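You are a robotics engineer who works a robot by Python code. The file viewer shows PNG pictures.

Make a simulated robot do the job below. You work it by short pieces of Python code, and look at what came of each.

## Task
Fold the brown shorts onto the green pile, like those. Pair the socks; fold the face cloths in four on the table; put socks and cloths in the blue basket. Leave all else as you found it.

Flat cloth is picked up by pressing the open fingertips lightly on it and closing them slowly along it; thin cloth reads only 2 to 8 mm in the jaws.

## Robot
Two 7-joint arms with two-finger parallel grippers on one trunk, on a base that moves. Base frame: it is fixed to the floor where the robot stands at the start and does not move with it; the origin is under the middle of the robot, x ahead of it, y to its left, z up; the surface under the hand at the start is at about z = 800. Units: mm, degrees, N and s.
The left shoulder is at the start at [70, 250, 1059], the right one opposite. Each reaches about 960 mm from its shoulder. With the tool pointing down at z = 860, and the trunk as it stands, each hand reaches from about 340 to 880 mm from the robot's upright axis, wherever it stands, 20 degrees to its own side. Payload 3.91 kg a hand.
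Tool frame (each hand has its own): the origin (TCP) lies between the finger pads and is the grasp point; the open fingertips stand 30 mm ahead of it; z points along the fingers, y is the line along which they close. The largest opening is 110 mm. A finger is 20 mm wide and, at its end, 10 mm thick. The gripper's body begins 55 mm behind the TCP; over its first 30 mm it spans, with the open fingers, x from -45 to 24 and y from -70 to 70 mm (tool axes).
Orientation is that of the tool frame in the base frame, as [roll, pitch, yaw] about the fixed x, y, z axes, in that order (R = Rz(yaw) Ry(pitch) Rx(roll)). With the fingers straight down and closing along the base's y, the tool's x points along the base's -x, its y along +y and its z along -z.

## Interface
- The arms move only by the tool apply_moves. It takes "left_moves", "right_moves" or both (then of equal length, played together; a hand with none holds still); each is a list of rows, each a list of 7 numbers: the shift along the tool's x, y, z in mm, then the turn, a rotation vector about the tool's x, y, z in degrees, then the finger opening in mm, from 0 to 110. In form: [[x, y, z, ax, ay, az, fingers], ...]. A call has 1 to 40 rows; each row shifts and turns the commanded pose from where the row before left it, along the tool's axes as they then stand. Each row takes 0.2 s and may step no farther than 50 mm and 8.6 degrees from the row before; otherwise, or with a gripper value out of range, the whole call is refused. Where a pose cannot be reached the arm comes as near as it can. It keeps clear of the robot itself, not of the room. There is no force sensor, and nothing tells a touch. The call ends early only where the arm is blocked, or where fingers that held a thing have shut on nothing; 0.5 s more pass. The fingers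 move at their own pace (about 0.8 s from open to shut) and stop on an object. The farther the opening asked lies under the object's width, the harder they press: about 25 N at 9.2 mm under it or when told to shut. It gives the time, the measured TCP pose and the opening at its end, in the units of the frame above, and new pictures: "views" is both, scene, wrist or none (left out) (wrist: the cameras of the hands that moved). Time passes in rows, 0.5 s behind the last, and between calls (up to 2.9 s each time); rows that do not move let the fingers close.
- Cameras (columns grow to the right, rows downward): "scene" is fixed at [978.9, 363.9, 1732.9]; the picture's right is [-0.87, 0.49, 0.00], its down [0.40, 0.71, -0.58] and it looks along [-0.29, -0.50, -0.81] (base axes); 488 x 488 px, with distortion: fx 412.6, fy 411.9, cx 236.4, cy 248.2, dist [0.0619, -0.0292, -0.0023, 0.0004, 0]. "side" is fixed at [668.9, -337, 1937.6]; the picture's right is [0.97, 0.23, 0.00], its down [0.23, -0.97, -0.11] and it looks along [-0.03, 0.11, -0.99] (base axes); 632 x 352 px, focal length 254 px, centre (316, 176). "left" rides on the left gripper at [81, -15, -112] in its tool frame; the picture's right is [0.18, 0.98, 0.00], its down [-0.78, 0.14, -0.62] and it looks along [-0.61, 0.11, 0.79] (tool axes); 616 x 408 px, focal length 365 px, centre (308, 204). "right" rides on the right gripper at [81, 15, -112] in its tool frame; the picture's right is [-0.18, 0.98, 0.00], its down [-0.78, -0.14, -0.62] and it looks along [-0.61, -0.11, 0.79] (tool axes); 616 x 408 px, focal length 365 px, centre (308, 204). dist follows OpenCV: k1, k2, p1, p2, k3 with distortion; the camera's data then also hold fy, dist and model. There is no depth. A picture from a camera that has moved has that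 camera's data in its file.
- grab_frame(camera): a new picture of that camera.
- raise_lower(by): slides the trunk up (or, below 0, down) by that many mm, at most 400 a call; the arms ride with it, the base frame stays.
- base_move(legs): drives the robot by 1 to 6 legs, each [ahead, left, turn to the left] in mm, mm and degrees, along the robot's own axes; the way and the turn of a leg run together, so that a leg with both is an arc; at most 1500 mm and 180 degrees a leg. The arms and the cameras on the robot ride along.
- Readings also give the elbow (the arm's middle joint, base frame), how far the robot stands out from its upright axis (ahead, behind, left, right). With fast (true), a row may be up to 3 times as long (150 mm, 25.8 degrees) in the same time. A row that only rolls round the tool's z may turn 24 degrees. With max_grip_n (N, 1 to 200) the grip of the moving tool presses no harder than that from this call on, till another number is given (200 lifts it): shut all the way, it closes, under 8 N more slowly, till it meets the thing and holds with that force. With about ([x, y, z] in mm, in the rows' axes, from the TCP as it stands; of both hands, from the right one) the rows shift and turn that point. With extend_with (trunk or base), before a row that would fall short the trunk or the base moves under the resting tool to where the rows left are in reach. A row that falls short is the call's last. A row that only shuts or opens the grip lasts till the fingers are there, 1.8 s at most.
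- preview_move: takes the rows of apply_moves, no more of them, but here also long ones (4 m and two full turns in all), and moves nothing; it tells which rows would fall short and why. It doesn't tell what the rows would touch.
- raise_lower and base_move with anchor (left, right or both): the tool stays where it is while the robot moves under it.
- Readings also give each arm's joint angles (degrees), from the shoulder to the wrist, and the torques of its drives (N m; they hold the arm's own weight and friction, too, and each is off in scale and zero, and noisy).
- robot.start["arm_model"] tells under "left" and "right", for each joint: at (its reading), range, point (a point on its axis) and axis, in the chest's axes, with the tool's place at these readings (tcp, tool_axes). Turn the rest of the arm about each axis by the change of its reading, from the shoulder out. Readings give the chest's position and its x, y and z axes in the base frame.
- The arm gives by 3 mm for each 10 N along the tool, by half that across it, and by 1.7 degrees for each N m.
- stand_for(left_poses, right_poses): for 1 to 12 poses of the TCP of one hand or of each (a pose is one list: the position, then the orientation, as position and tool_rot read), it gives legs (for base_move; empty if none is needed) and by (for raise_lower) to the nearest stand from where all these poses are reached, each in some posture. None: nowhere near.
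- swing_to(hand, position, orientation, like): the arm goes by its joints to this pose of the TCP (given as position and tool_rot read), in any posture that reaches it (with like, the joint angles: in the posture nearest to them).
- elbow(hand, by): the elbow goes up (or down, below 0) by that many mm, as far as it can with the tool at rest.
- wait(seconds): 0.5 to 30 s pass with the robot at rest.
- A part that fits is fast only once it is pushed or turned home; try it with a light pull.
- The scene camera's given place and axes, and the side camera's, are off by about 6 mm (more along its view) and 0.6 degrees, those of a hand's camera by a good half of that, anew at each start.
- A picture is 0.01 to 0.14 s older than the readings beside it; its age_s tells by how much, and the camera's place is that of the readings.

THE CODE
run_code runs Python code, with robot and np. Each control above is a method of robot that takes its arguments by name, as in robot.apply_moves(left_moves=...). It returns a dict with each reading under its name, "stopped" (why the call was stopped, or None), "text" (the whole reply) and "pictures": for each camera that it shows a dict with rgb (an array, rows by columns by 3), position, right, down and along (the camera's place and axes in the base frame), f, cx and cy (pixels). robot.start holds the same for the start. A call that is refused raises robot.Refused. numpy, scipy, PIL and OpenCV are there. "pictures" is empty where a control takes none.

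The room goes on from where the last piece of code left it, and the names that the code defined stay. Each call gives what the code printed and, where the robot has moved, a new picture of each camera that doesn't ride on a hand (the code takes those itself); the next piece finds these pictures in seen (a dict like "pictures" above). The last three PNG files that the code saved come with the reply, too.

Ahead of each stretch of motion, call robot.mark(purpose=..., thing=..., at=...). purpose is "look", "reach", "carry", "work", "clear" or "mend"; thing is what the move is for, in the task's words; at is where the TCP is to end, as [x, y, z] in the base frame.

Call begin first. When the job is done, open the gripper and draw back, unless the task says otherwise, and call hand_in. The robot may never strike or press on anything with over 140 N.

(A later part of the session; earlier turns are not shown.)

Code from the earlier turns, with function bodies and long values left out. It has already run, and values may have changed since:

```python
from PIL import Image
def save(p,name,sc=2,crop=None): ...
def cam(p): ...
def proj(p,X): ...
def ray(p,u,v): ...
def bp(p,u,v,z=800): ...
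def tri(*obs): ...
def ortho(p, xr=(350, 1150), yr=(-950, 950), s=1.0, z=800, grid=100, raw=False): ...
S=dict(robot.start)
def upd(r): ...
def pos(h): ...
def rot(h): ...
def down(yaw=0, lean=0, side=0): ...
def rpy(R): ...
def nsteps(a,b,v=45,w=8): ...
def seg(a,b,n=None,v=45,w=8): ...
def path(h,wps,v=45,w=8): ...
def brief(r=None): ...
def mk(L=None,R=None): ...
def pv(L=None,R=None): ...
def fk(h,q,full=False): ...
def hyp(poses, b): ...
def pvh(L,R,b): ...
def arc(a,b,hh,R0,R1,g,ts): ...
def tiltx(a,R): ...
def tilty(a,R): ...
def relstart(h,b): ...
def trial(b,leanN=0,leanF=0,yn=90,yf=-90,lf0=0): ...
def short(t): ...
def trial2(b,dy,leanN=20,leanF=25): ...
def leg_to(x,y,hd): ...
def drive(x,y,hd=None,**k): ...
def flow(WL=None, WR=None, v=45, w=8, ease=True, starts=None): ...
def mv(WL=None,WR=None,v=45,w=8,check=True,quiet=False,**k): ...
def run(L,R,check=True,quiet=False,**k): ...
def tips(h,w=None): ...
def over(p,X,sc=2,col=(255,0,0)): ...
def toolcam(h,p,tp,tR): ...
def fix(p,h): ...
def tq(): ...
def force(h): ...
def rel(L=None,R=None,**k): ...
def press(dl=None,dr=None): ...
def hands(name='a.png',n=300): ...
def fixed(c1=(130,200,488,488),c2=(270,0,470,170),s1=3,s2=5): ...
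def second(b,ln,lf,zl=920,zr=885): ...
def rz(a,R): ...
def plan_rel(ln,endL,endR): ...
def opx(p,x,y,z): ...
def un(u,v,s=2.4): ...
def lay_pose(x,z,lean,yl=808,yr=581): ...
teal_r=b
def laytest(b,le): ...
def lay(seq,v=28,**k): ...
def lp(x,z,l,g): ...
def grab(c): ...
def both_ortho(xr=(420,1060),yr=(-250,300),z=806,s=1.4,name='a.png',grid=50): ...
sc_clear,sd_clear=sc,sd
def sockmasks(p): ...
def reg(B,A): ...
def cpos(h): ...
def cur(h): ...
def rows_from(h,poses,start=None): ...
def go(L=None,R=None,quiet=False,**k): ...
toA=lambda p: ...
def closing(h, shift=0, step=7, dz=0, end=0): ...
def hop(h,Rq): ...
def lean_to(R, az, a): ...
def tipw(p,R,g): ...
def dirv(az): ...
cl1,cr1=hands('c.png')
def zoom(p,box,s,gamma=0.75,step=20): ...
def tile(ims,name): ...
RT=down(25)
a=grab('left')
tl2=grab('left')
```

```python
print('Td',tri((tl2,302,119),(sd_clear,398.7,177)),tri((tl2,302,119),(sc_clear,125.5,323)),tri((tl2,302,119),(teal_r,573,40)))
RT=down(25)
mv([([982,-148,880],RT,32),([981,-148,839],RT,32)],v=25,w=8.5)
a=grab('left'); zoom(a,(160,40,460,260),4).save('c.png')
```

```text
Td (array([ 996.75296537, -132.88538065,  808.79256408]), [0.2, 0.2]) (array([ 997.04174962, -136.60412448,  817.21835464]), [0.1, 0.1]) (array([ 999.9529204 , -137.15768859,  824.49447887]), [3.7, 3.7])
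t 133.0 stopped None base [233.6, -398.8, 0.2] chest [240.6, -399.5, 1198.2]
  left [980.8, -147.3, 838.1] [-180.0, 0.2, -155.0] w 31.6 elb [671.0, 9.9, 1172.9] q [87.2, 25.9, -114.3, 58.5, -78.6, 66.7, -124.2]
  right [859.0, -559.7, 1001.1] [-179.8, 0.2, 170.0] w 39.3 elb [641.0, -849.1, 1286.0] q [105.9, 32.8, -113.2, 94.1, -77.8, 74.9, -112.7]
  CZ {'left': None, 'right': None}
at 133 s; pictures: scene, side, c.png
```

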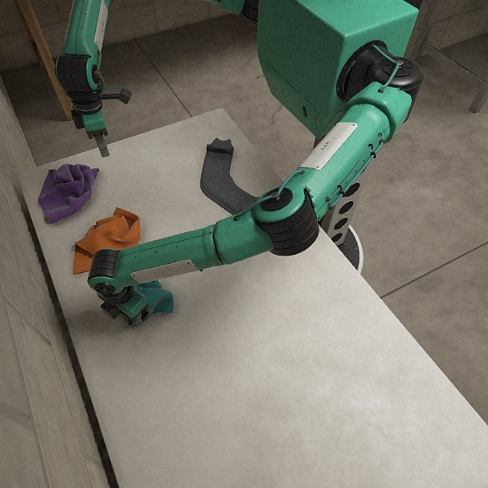

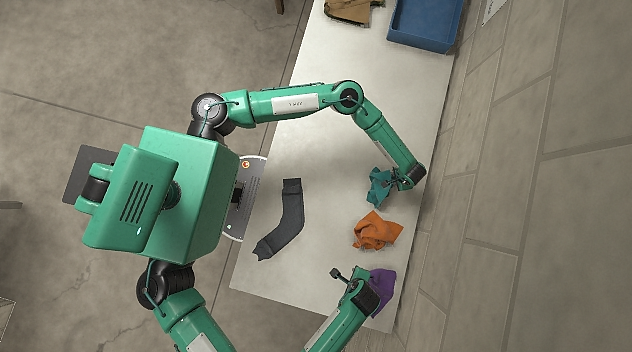

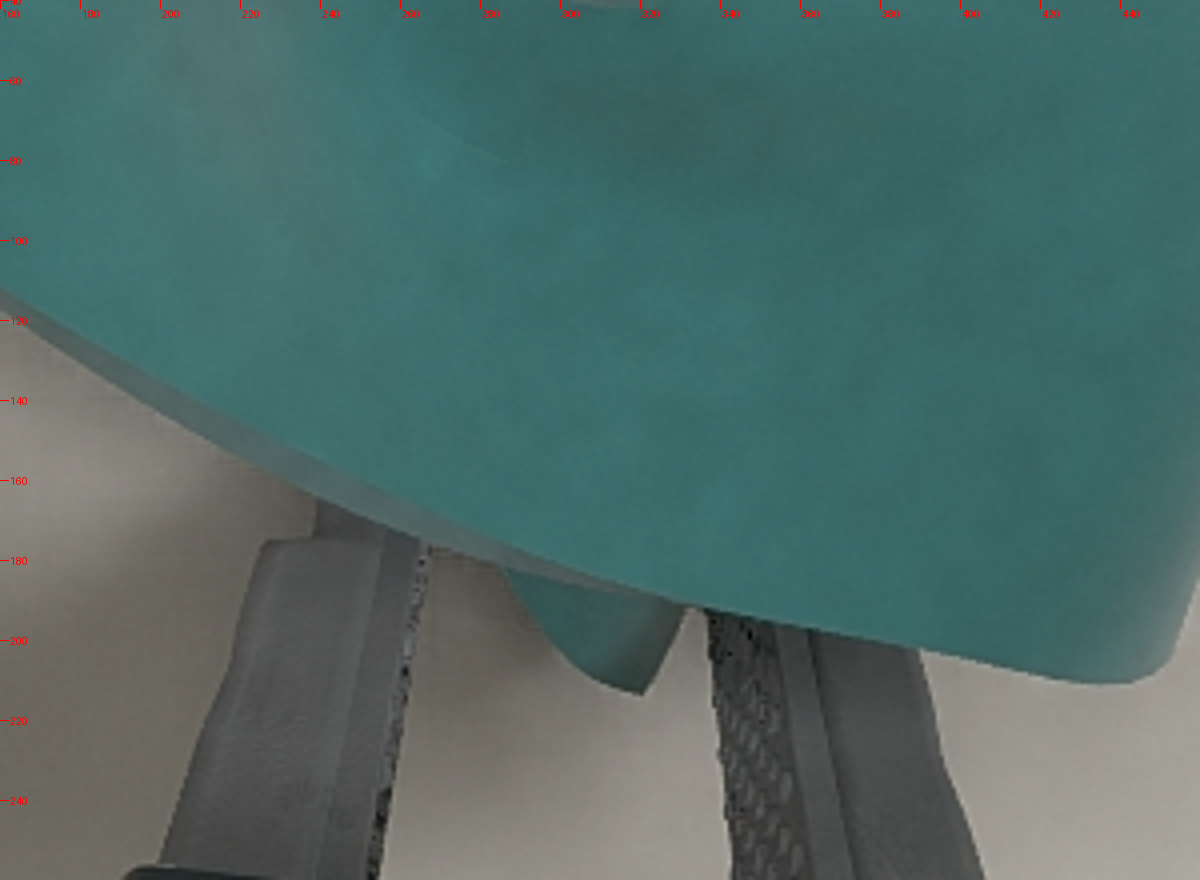

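```python
p,R0,_=cur('left'); p=p-[0,0,2.5]
run([(p,R0,26),(p+[.02,0,0],R0,18),(p+[.04,0,0],R0,10),(p+[.06,0,0],R0,0),(p+[.08,0,0],R0,0)],None)
robot.mark(purpose='carry',thing='teal face cloth',at=[800,-250,1215])
if S['left_gripper_width']>1.5:
    mv([([975,-140,900],down(35),0),([900,-130,1080],down(65),0),([820,-200,1220],tiltx(-10,down(90)),0)],v=40)
    a=grab('left'); save(a,'c.png',2)
```

```text
t 135.0 stopped None base [233.6, -398.8, 0.2] chest [240.6, -399.5, 1198.2]
  left [981.1, -147.5, 835.7] [-179.8, 0.1, -154.9] w 4.0 elb [671.1, 9.2, 1170.9] q [86.9, 25.8, -114.2, 58.2, -78.5, 66.5, -124.4]
  right [858.9, -559.7, 1001.1] [-179.8, 0.2, 170.0] w 39.3 elb [641.0, -849.1, 1286.0] q [105.9, 32.8, -113.2, 94.1, -77.8, 74.9, -112.7]
  CZ {'left': None, 'right': None}
t 137.9 stopped None base [233.6, -398.8, 0.2] chest [240.1, -399.4, 1197.9]
  left [819.2, -200.6, 1219.7] [179.7, -9.9, -90.2] w 4.0 elb [559.9, 99.9, 1378.9] q [126.4, 41.1, -109.8, 94.6, -56.5, 85.9, -40.9]
  right [859.5, -559.7, 1000.9] [-179.8, 0.2, 170.0] w 39.3 elb [641.9, -849.0, 1285.1] q [105.8, 32.7, -113.2, 93.9, -77.8, 75.0, -112.9]
  CZ {'left': None, 'right': None}
at 138 s; pictures: scene, side, c.png
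```

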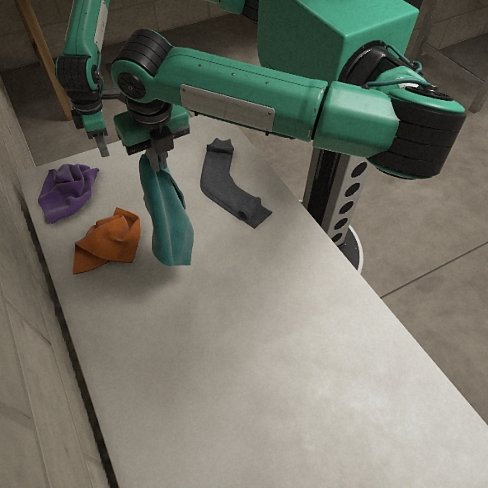

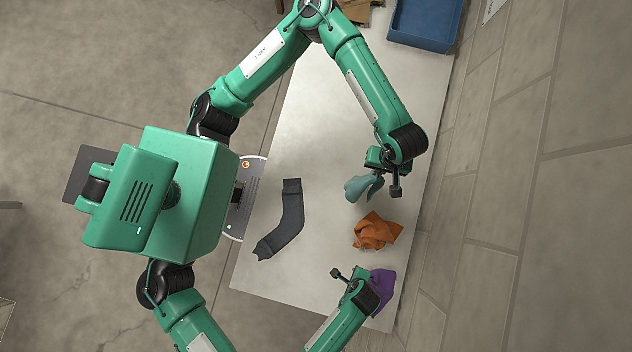

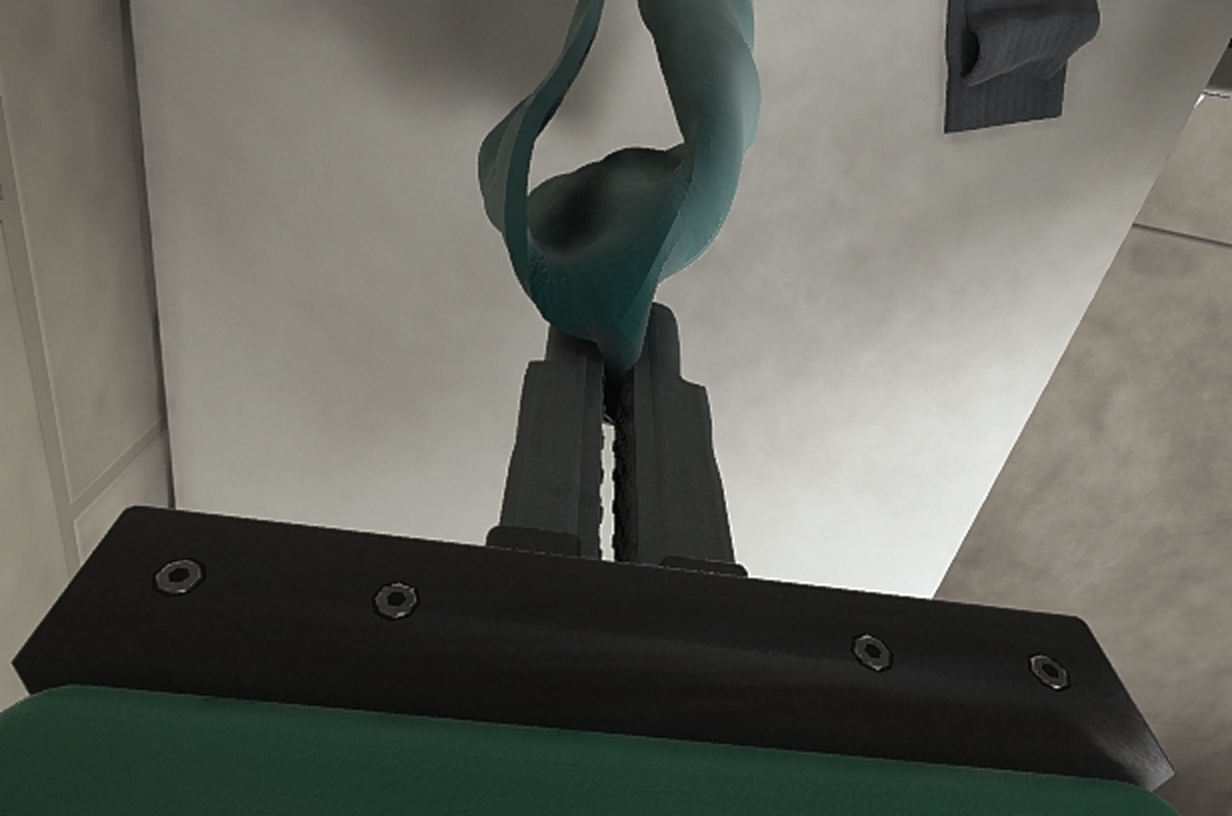

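```python
robot.mark(purpose='carry',thing='teal face cloth',at=[715,90,1220])
drive(130,-110,0)
robot.mark(purpose='reach',thing='teal face cloth',at=[715,-110,960])
mv(None,[([715,-130,975],tiltx(75,down(-90)),50)],w=8.5)
b=grab('right'); zoom(b,(0,0,616,300),2.3).save('c.png')
sc=grab('scene');sd=grab('side')
def around(p,X,r,s,**k):
    u,v=proj(p,X)[0]; return zoom(p,(int(u-r),int(v-r),int(u+r),int(v+r)),s,**k)
tile([around(sc,[715,80,1020],90,4.5),around(sd,[715,80,1020],50,8,step=10)],'a.png')
```

```text
t 140.5 stopped None base [130.2, -110.6, 0.1] chest [134.8, -110.9, 1198.1]
  left [713.4, 87.9, 1219.9] [-179.9, -10.0, -90.0] w 4.0 elb [454.2, 388.1, 1379.1] q [126.5, 41.2, -109.8, 94.8, -56.8, 85.6, -40.6]
  right [753.4, -271.7, 1001.4] [-179.9, 0.1, 170.0] w 39.3 elb [536.1, -562.0, 1285.0] q [105.8, 32.8, -113.1, 93.9, -77.7, 74.9, -113.0]
t 144.6 stopped None base [130.2, -110.6, 0.0] chest [134.8, -111.9, 1196.2]
  left [714.2, 86.5, 1219.8] [-179.9, -9.9, -90.1] w 4.0 elb [455.0, 388.0, 1377.2] q [126.4, 41.1, -109.5, 94.6, -56.8, 85.9, -40.6]
  right [715.1, -130.6, 975.2] [179.7, -75.1, 90.6] w 48.3 elb [499.0, -609.9, 1097.0] q [71.6, 41.2, -90.0, 97.0, -27.2, 32.4, -85.9]
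  CZ {'left': None, 'right': None}
at 145 s; pictures: scene, side, c.png, a.png
```

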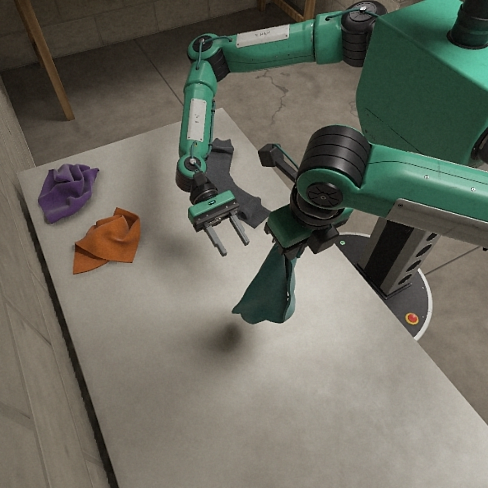

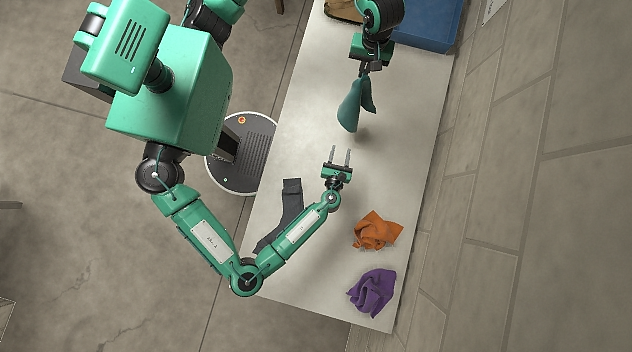

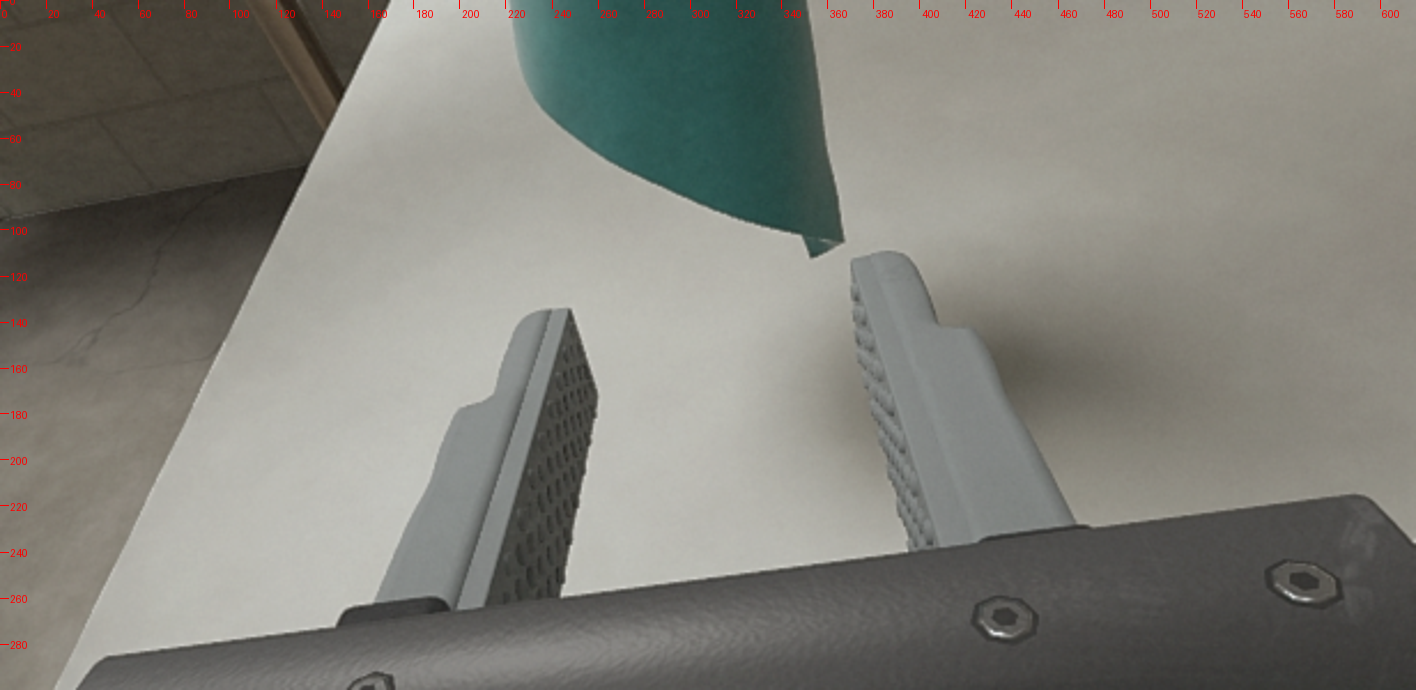

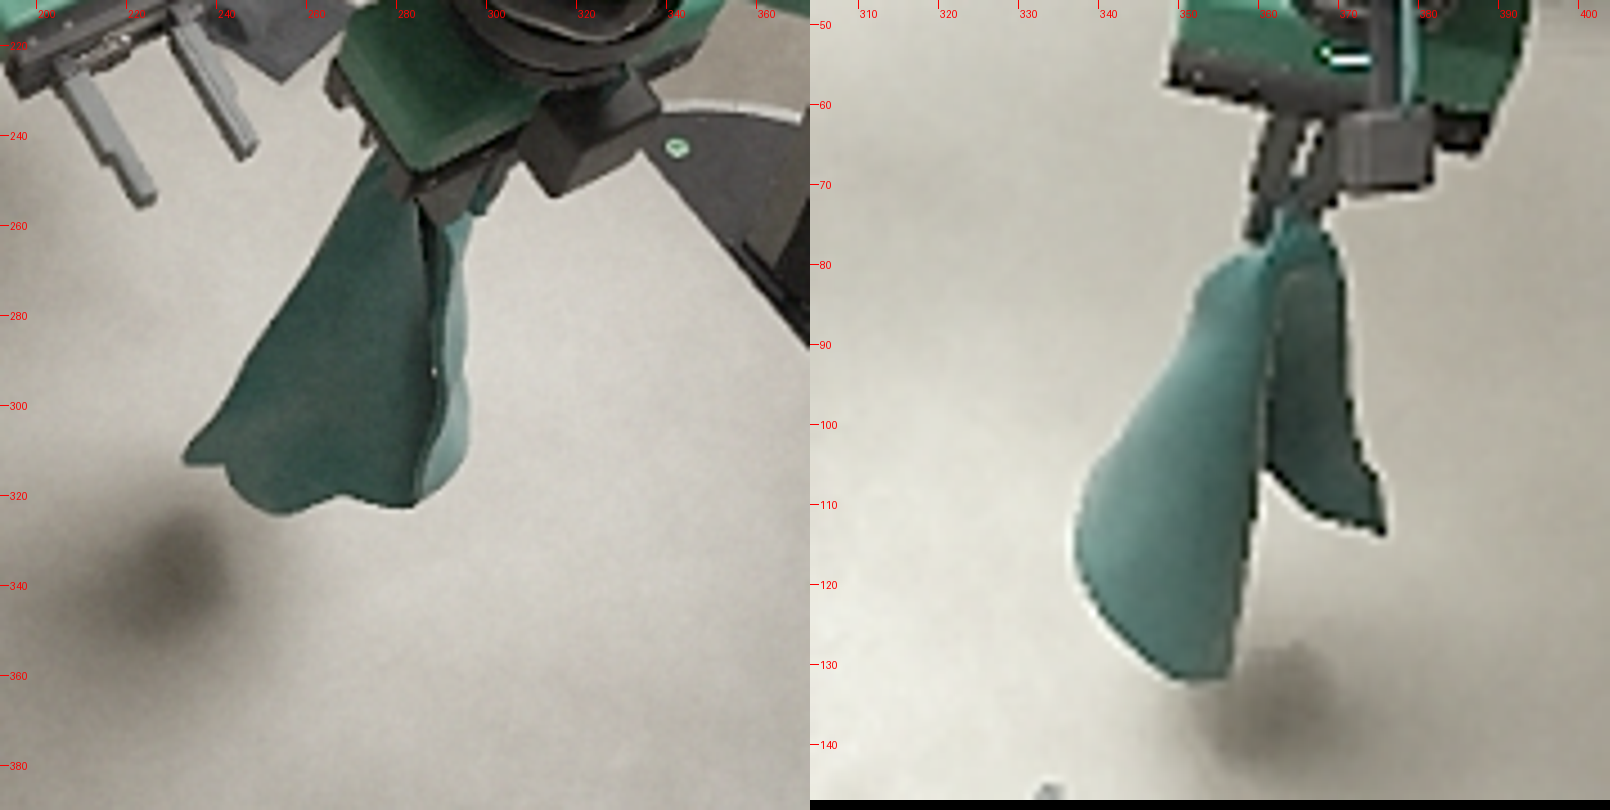

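```python
b=grab('right');sc=grab('scene');sd=grab('side');a=grab('left')
for n,o in dict(scene_tip=(sc,232.5,312),).items():
    for m,q in dict(sidefar=(sd,376,114),sidenear=(sd,356,131),r1=(b,367,105),r2=(b,353,112)).items(): print(n,m,tri(o,q))
for m,q in dict(r1=(b,367,105),r2=(b,353,112)).items():
    for n,o in dict(sidefar=(sd,376,114),sidenear=(sd,356,131)).items(): print(m,n,tri(o,q))
print('lobe',tri((b,232,42),(sd,337,115)))
tile([around(sc,[715,80,1020],70,5.5,step=10),around(sd,[715,80,1020],45,8.5,step=10)],'a.png')
zoom(b,(200,0,420,140),5,step=10).save('b.png'); zoom(a,(200,0,420,220),4).save('c.png')
```

```text
scene_tip sidefar (array([ 807.86797253,   45.95061683, 1003.21615414]), [1.2, 1.2])
scene_tip sidenear (array([769.39741239,  -2.0094987 , 885.13667974]), [9.8, 9.8])
scene_tip r1 (array([765.33959339,   1.38385705, 895.65415746]), [15.7, 15.7])
scene_tip r2 (array([ 7.59359097e+02, -4.25155058e-01,  8.91669404e+02]), [20.5, 20.5])
r1 sidefar (array([799.89121495, 121.9648068 , 809.72967609]), [38.0, 38.0])
r1 sidenear (array([753.92926975,  -4.52714092, 905.46645   ]), [4.7, 4.7])
r2 sidefar (array([790.76425824, 114.74995977, 815.21117228]), [46.5, 46.5])
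r2 sidenear (array([748.92934687,  -4.04737965, 902.02369278]), [10.0, 10.0])
lobe (array([665.90792092,  25.07340493, 953.99714458]), [1.2, 1.2])
at 148 s; pictures: a.png, b.png, c.png
```

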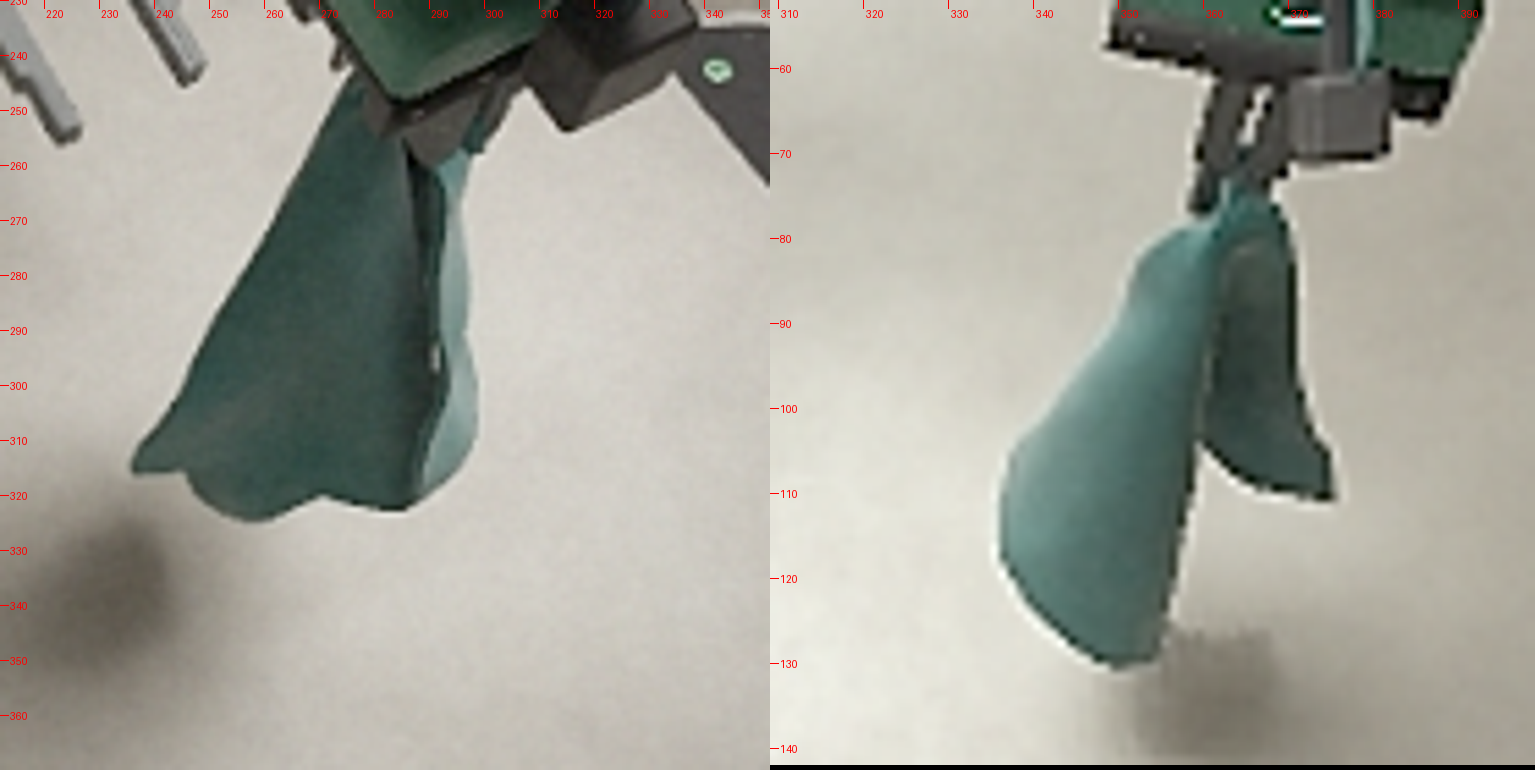

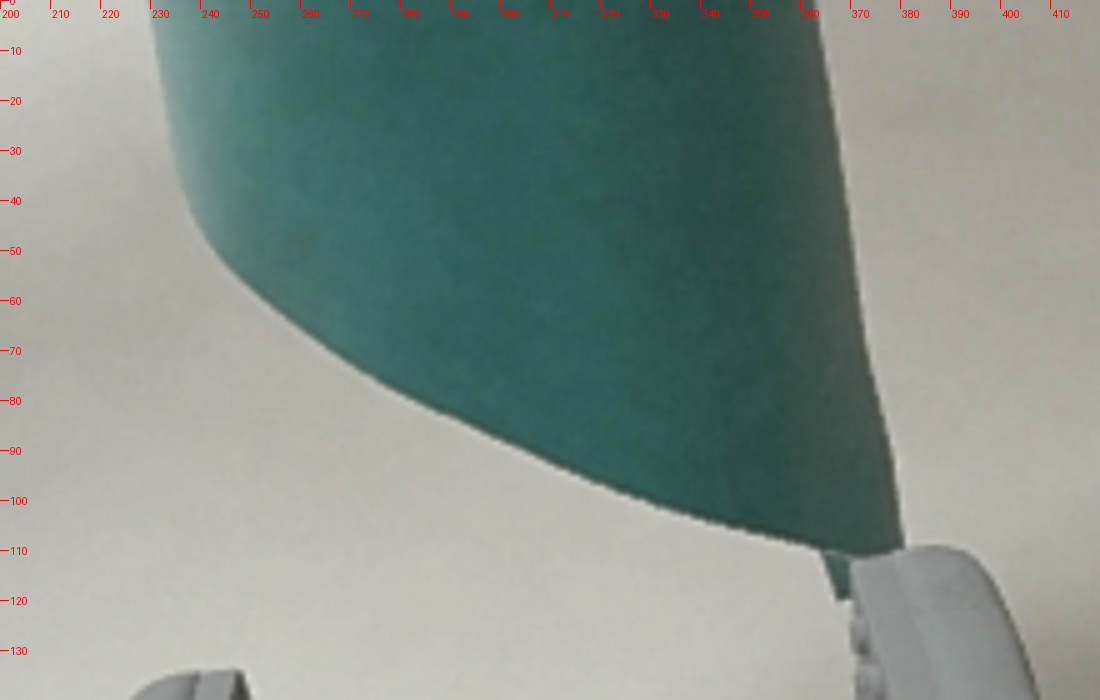

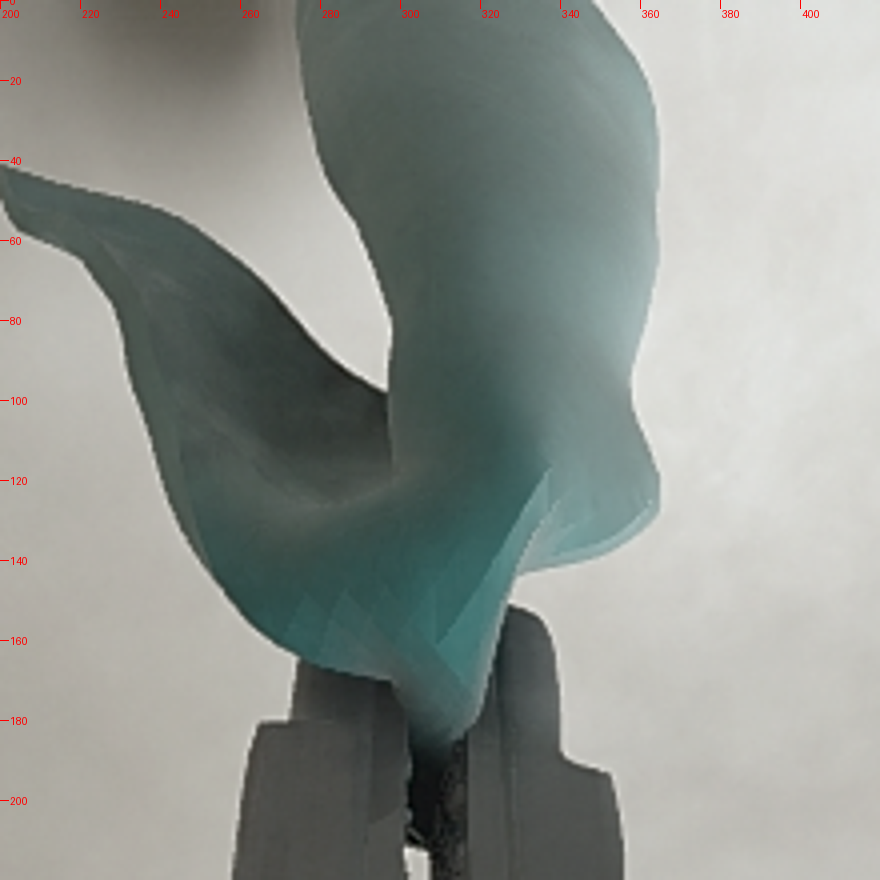

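```python
robot.mark(purpose='reach',thing='teal face cloth',at=[715,-130,1012])
mv([([714,84,1220],tiltx(-4,down(165)),0),([714,82,1220],down(240),0)],[([715,-130,995],tiltx(84,down(-90)),50),([715,-130,1012],tiltx(92,down(-90)),50)],w=8.5)
def look3(X,h='right',r1=70,r2=45):
    b=grab(h);sc=grab('scene');sd=grab('side')
    tile([around(sc,X,r1,385/r1,step=10),around(sd,X,r2,385/r2,step=10)],'a.png'); zoom(b,(60,0,560,260),2.8).save('b.png'); return b,sc,sd
upd(robot.wait(seconds=1.0))
b,sc,sd=look3([715,80,1020])
```

```text
t 152.6 stopped None base [130.2, -110.6, 0.0] chest [134.8, -112.0, 1198.9]
  left [713.7, 82.1, 1220.2] [180.0, 0.2, 60.1] w 4.0 elb [441.8, 338.1, 1446.9] q [137.5, 32.2, -126.2, 94.0, -51.6, 82.5, 106.4]
  right [715.4, -129.3, 1012.5] [-2.6, -88.1, -87.6] w 48.3 elb [475.1, -603.9, 1036.9] q [58.3, 40.1, -74.3, 95.8, -17.0, 36.9, -97.7]
  CZ {'left': None, 'right': None}
at 154 s; pictures: scene, side, a.png, b.png
```

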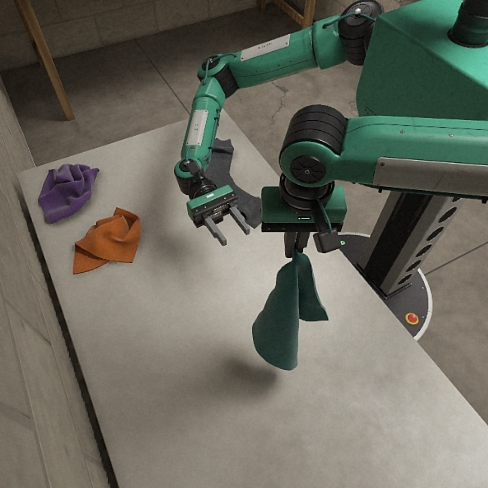

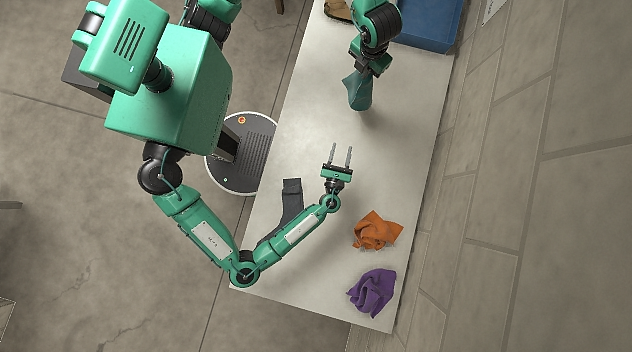

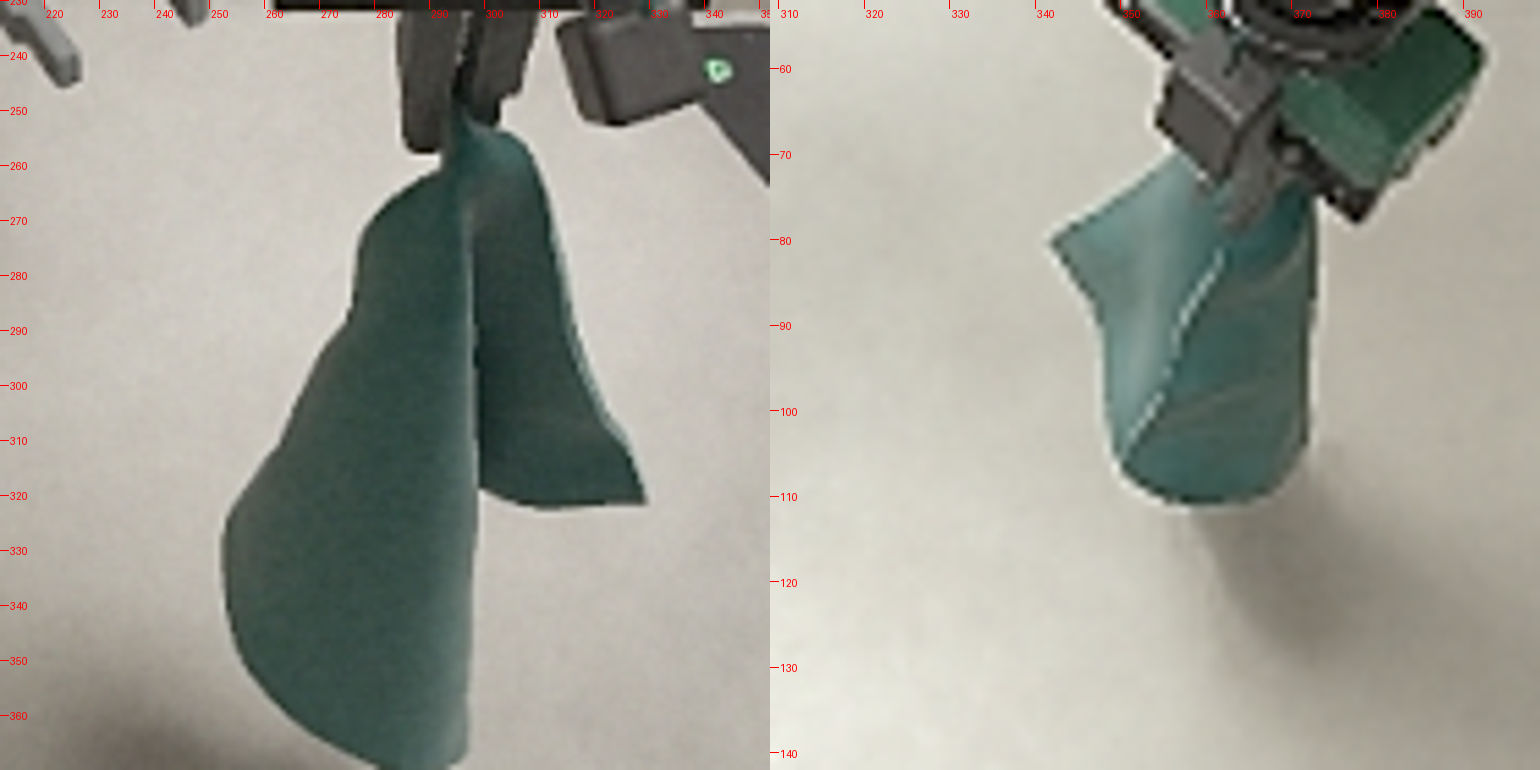

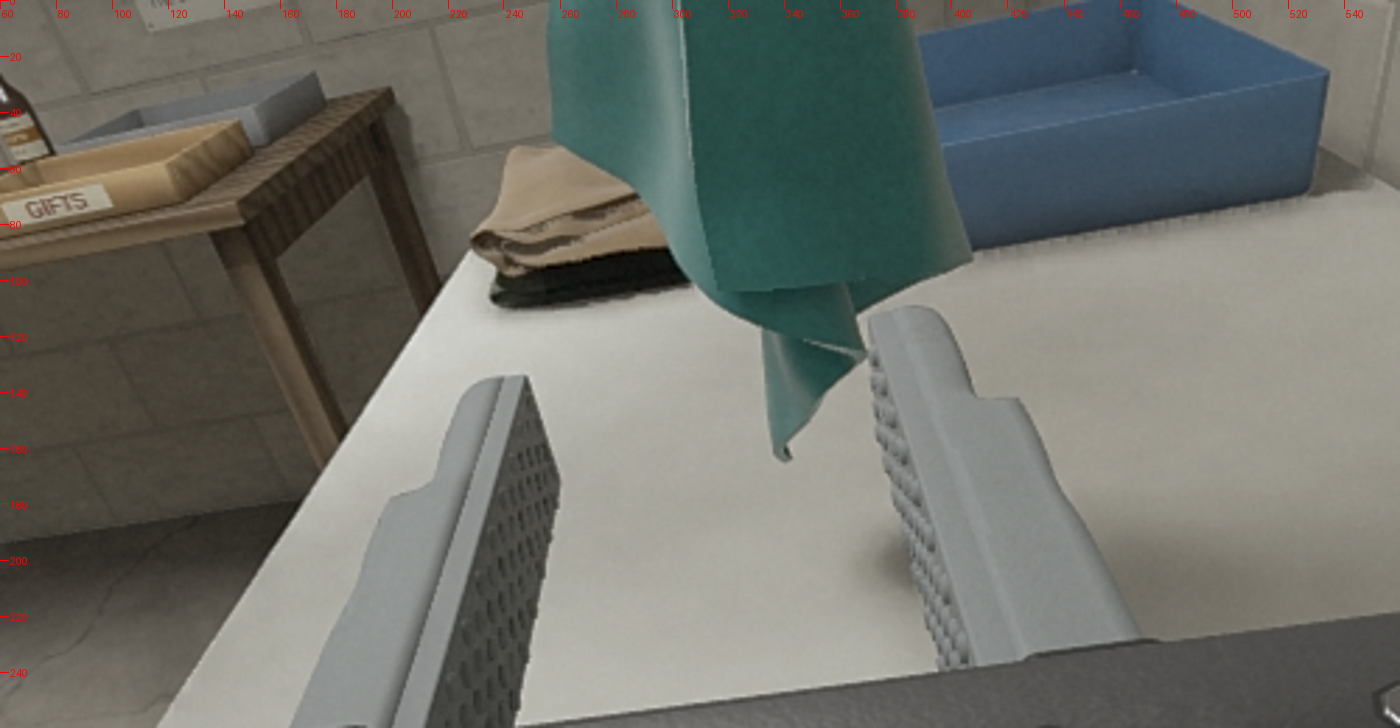

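```python
C,e=tri((b,316,104),(sd,350,106)); print('corner',C,e)
print('hem end',tri((b,407,93),(sd,371.5,104)),tri((b,407,93),(sc,253,330)))
print('other corner',tri((b,258,48),(sd,342,80),(sc,329,321)))
print('low',tri((b,340,164),(sc,290,370)))
# lower hem: intersect rays of both cameras along the visible edge
for u,v in [(336,103),(356,101.5),(376,99),(396,95.5)]:
    best=min([tri((b,u,v),(sd,uu,vv)) for uu,vv in zip(np.interp(np.linspace(0,1,60),[0,.2,.45,.7,1],[350,354,360,366,371]),np.interp(np.linspace(0,1,60),[0,.2,.45,.7,1],[106,110,111,110,105]))],key=lambda t:t[1][0]); print(best)
print('upper hem',min([tri((b,304,20),(sd,350+t*6,106-t*12)) for t in np.linspace(0,1.5,40)],key=lambda t:t[1][0]))
```

```text
corner [710.06095846  68.35165226 967.13545525] [1.7, 1.7]
hem end (array([794.02174737, 104.07136182, 948.07557218]), [2.9, 2.9]) (array([786.07063776,  80.33456252, 958.8889473 ]), [6.0, 6.0])
other corner (array([ 657.15984783,  150.7189767 , 1002.439076  ]), [4.0, 4.4, 2.2])
low (array([726.68502366, 159.14042316, 849.86521957]), [3.6, 3.6])
(array([728.87688683,  54.88035004, 970.1072013 ]), [0.1, 0.1])
(array([745.28963729,  57.0599406 , 967.36738023]), [0.1, 0.1])
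(array([762.54179614,  63.74183542, 963.69311779]), [0.1, 0.1])
(array([783.53679055,  87.48638786, 954.09832322]), [0.1, 0.1])
upper hem (array([ 714.02126322,   76.9832837 , 1032.60084001]), [0.0, 0.0])
at 154 s; pictures: none, as the robot has not moved
```

```python
def level(az,cam='up'):
    return rz(az-90,tiltx(90,down(-90)))
C1=np.array([724,69,968.]); RG=level(40)
pre=C1-45*dirv(40)+[0,0,14]
robot.mark(purpose='reach',thing='teal face cloth',at=[720,66,982])
mv([([714,82,1220],down(290),0)],[tipw(pre,RG,40)],w=6,v=30)
upd(robot.wait(seconds=1.0))
b,sc,sd=look3([715,80,1020])
```

```text
t 156.9 stopped None base [130.2, -110.6, 0.0] chest [134.3, -111.1, 1197.9]
  left [713.5, 83.2, 1220.3] [179.7, 0.0, 109.9] w 3.9 elb [435.9, 329.1, 1458.9] q [139.8, 30.7, -129.7, 94.1, -49.5, 80.6, 154.7]
  right [667.5, 21.5, 981.6] [-49.3, -89.9, -90.7] w 39.3 elb [460.9, -459.9, 911.0] q [41.4, 17.1, -74.8, 112.1, -30.8, -44.7, -109.0]
  CZ {'left': None, 'right': None}
at 158 s; pictures: scene, side, a.png, b.png
```

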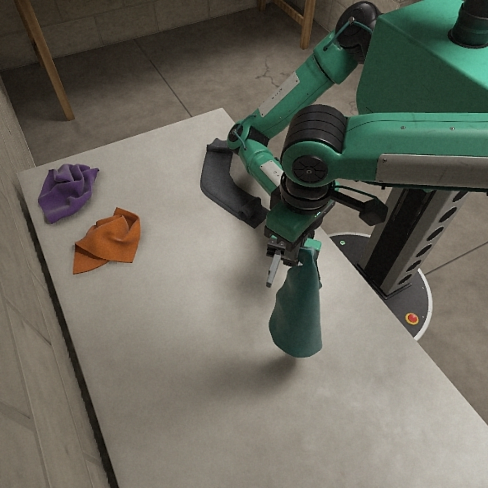

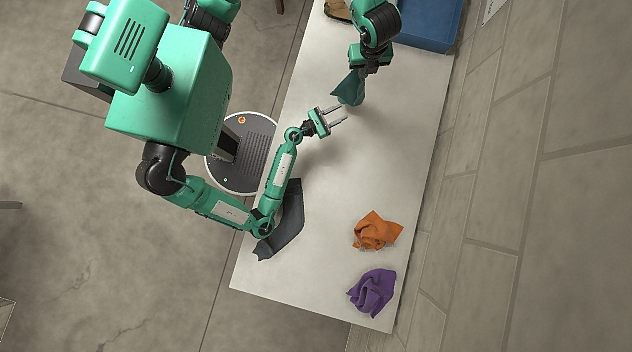

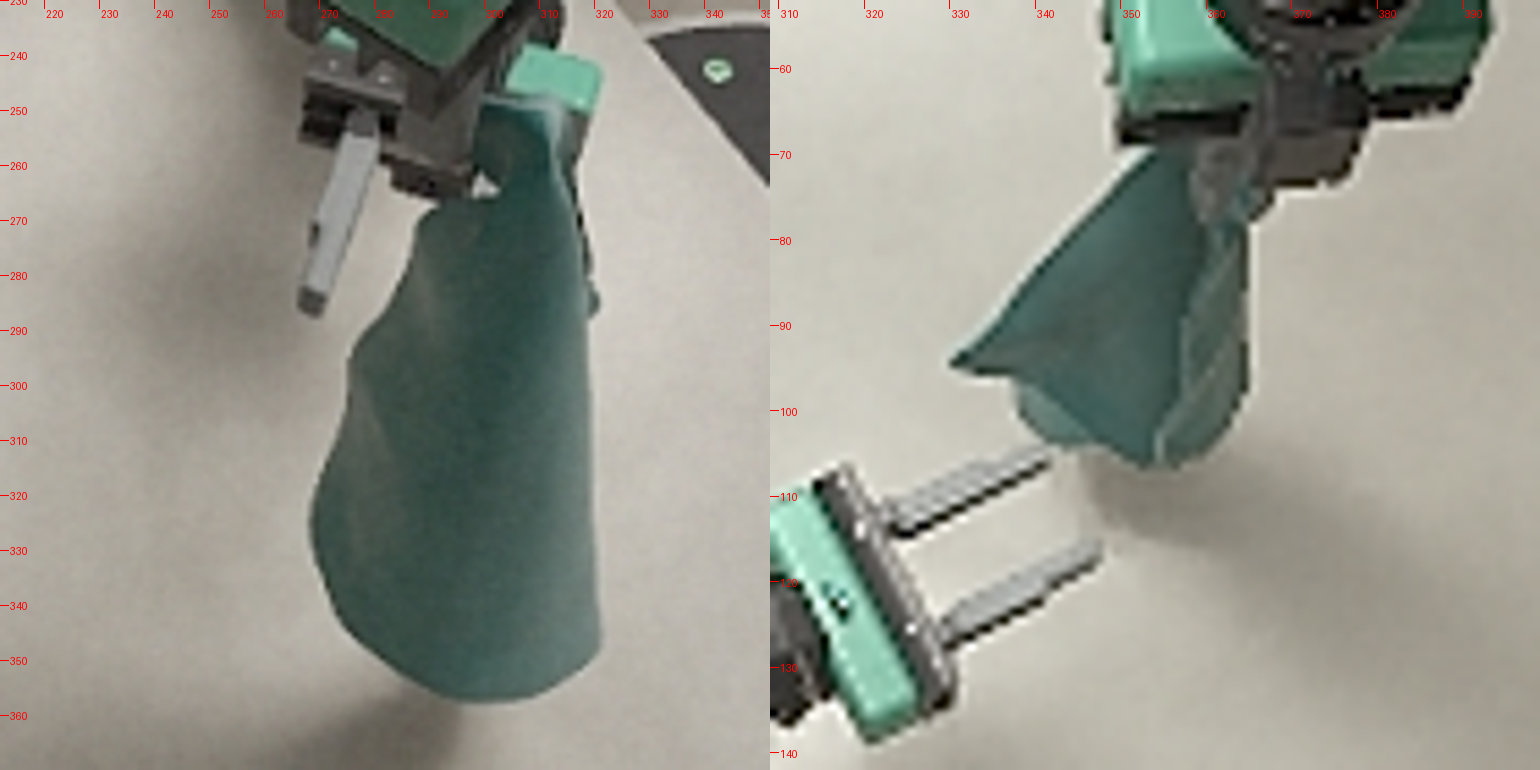

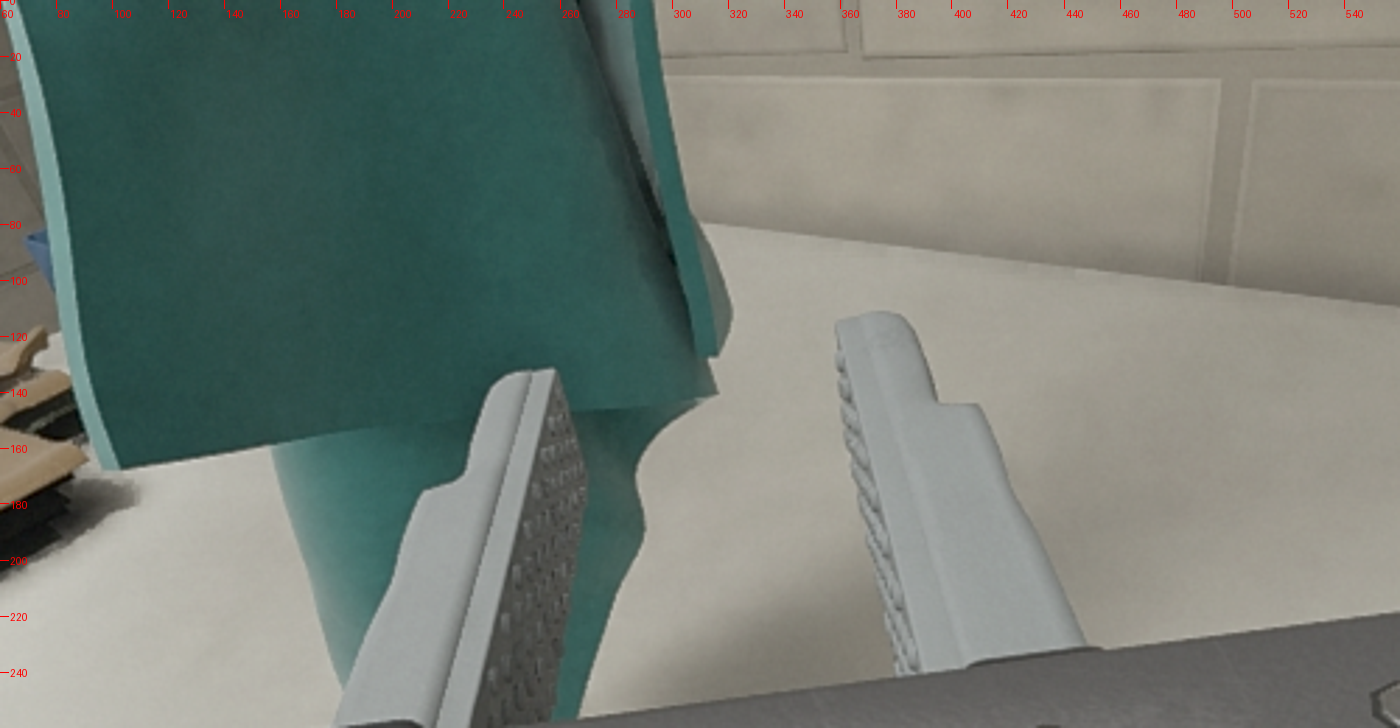

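```python
C,e=tri((b,312,127),(sd,354,106.3)); print('corner',C,e,'tool',rot('right').inv().apply(C-pos('right')))
def best(o,p,pts):
    pts=np.array(pts,float); t=np.linspace(0,len(pts)-1,80); U=np.interp(t,range(len(pts)),pts[:,0]);V=np.interp(t,range(len(pts)),pts[:,1])
    return min([tri(o,(p,u,v)) for u,v in zip(U,V)],key=lambda r:sum(r[1]))
for uv in [(100,167),(200,152),(250,147),(300,143)]:
    X,e=best((b,*uv),sd,[(330,94.5),(337,96),(345,101),(352,106),(356,107)]); print(uv,X,e,rot('right').inv().apply(X-pos('right')).round())
X,e=best((b,292,20),sd,[(354,106),(355,95),(357,86),(359,80)]); print('hem',X,e,rot('right').inv().apply(X-pos('right')).round())
b2=grab('right'); zoom(b2,(200,0,420,200),4).save('b.png')
```

```text
corner [723.45796173  70.71842658 968.57702997] [0.7, 0.7] tool [-13.00450821  -1.66292411  74.55683259]
(100, 167) [ 623.16175494   79.73749916 1002.30101298] [0.2, 0.2] [ 21. -73.   4.]
(200, 152) [662.66438935  83.45693595 984.98181504] [0.1, 0.1] [  3. -51.  36.]
(250, 147) [685.67281228  79.16720468 975.60240871] [0.4, 0.4] [ -6. -32.  51.]
(300, 143) [712.71609671  72.5563423  964.37230808] [0.2, 0.2] [-17. -10.  68.]
hem [ 718.09222754   65.48441134 1023.51000754] [0.0, 0.0] [42. -1. 67.]
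at 161 s; pictures: b.png
```

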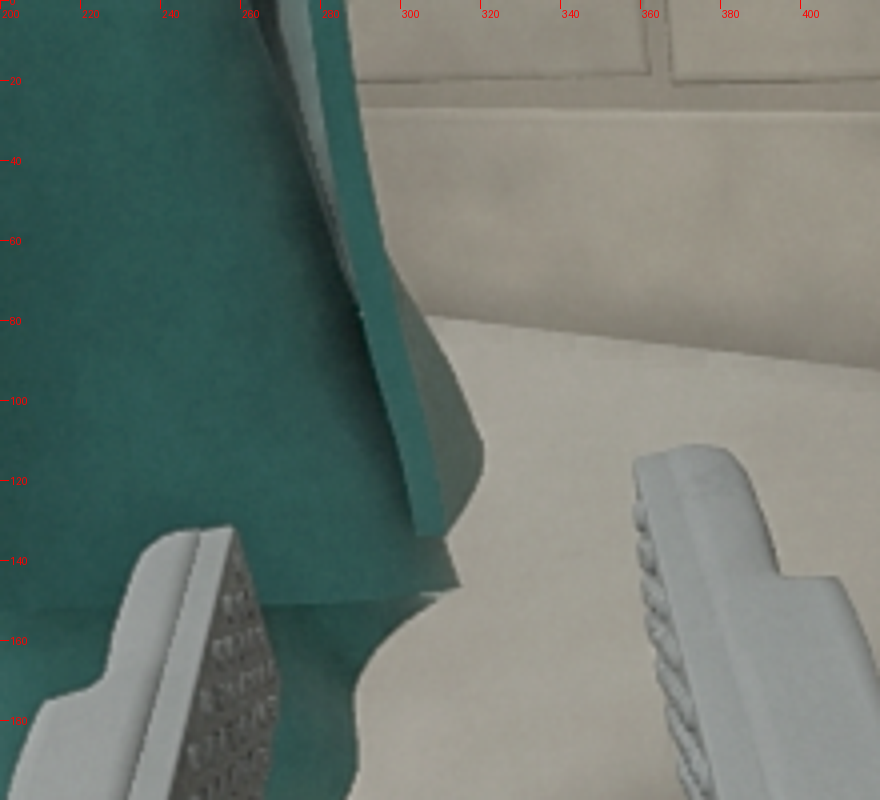

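```python
def Lp(tip,inl,fwd=0,yaw=270,g=0): return tipw(tip,tilty(fwd,tiltx(-inl,down(yaw))),g)
def Rp(tip,inl,fwd=0,yaw=-90,g=0): return tipw(tip,tilty(fwd,tiltx(inl,down(yaw))),g)
for inl in (60,75):
  for fw in (0,25):
    WL=[Lp([714,90,1190],inl),Lp([700,90,1080],inl),Lp([770,90,930],inl),Lp([650,90,850],min(inl,60),fw)]
    L,_=flow(WL,None,w=8.5); print(inl,fw,len(L),short(robot.preview_move(**mk(L[:40]))['text']))
```

```text
60 0 18 every row is in reach
60 25 19 every row is in reach
75 0 20 every row is in reach
75 25 21 every row is in reach
at 161 s; pictures: scene, side
```

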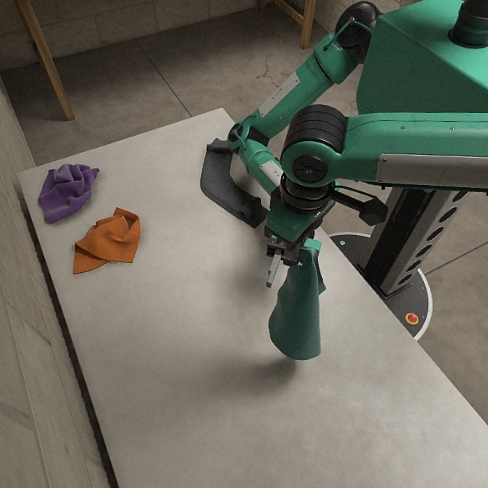

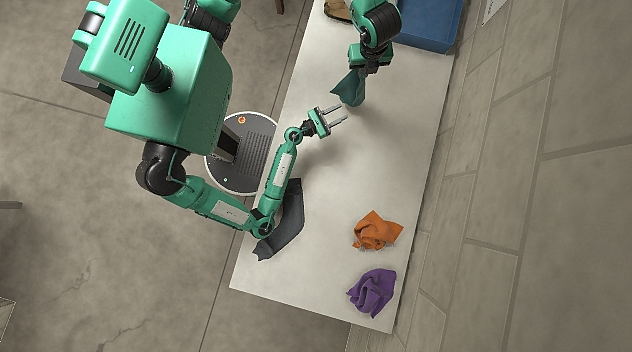

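```python
robot.mark(purpose='work',thing='teal face cloth',at=[714,150,1195])
mv([Lp([714,120,1190],80)],[([690,-110,1015],level(80),44)],w=6,v=30)
upd(robot.wait(seconds=1.0))
b,sc,sd=look3([715,100,1020],r1=80)
```

```text
t 164.9 stopped None base [130.2, -110.6, 0.0] chest [134.1, -111.2, 1198.8]
  left [713.2, 148.2, 1194.4] [-179.1, 80.0, 91.0] w 3.9 elb [375.0, 496.0, 1237.0] q [103.5, 66.0, -103.1, 95.8, -5.5, 61.1, 94.1]
  right [689.6, -111.0, 1015.4] [110.3, -89.8, 149.3] w 42.3 elb [466.0, -618.0, 1044.0] q [58.9, 42.7, -78.1, 107.1, -15.4, 17.1, -99.8]
  CZ {'left': None, 'right': None}
at 166 s; pictures: scene, side, a.png, b.png
```

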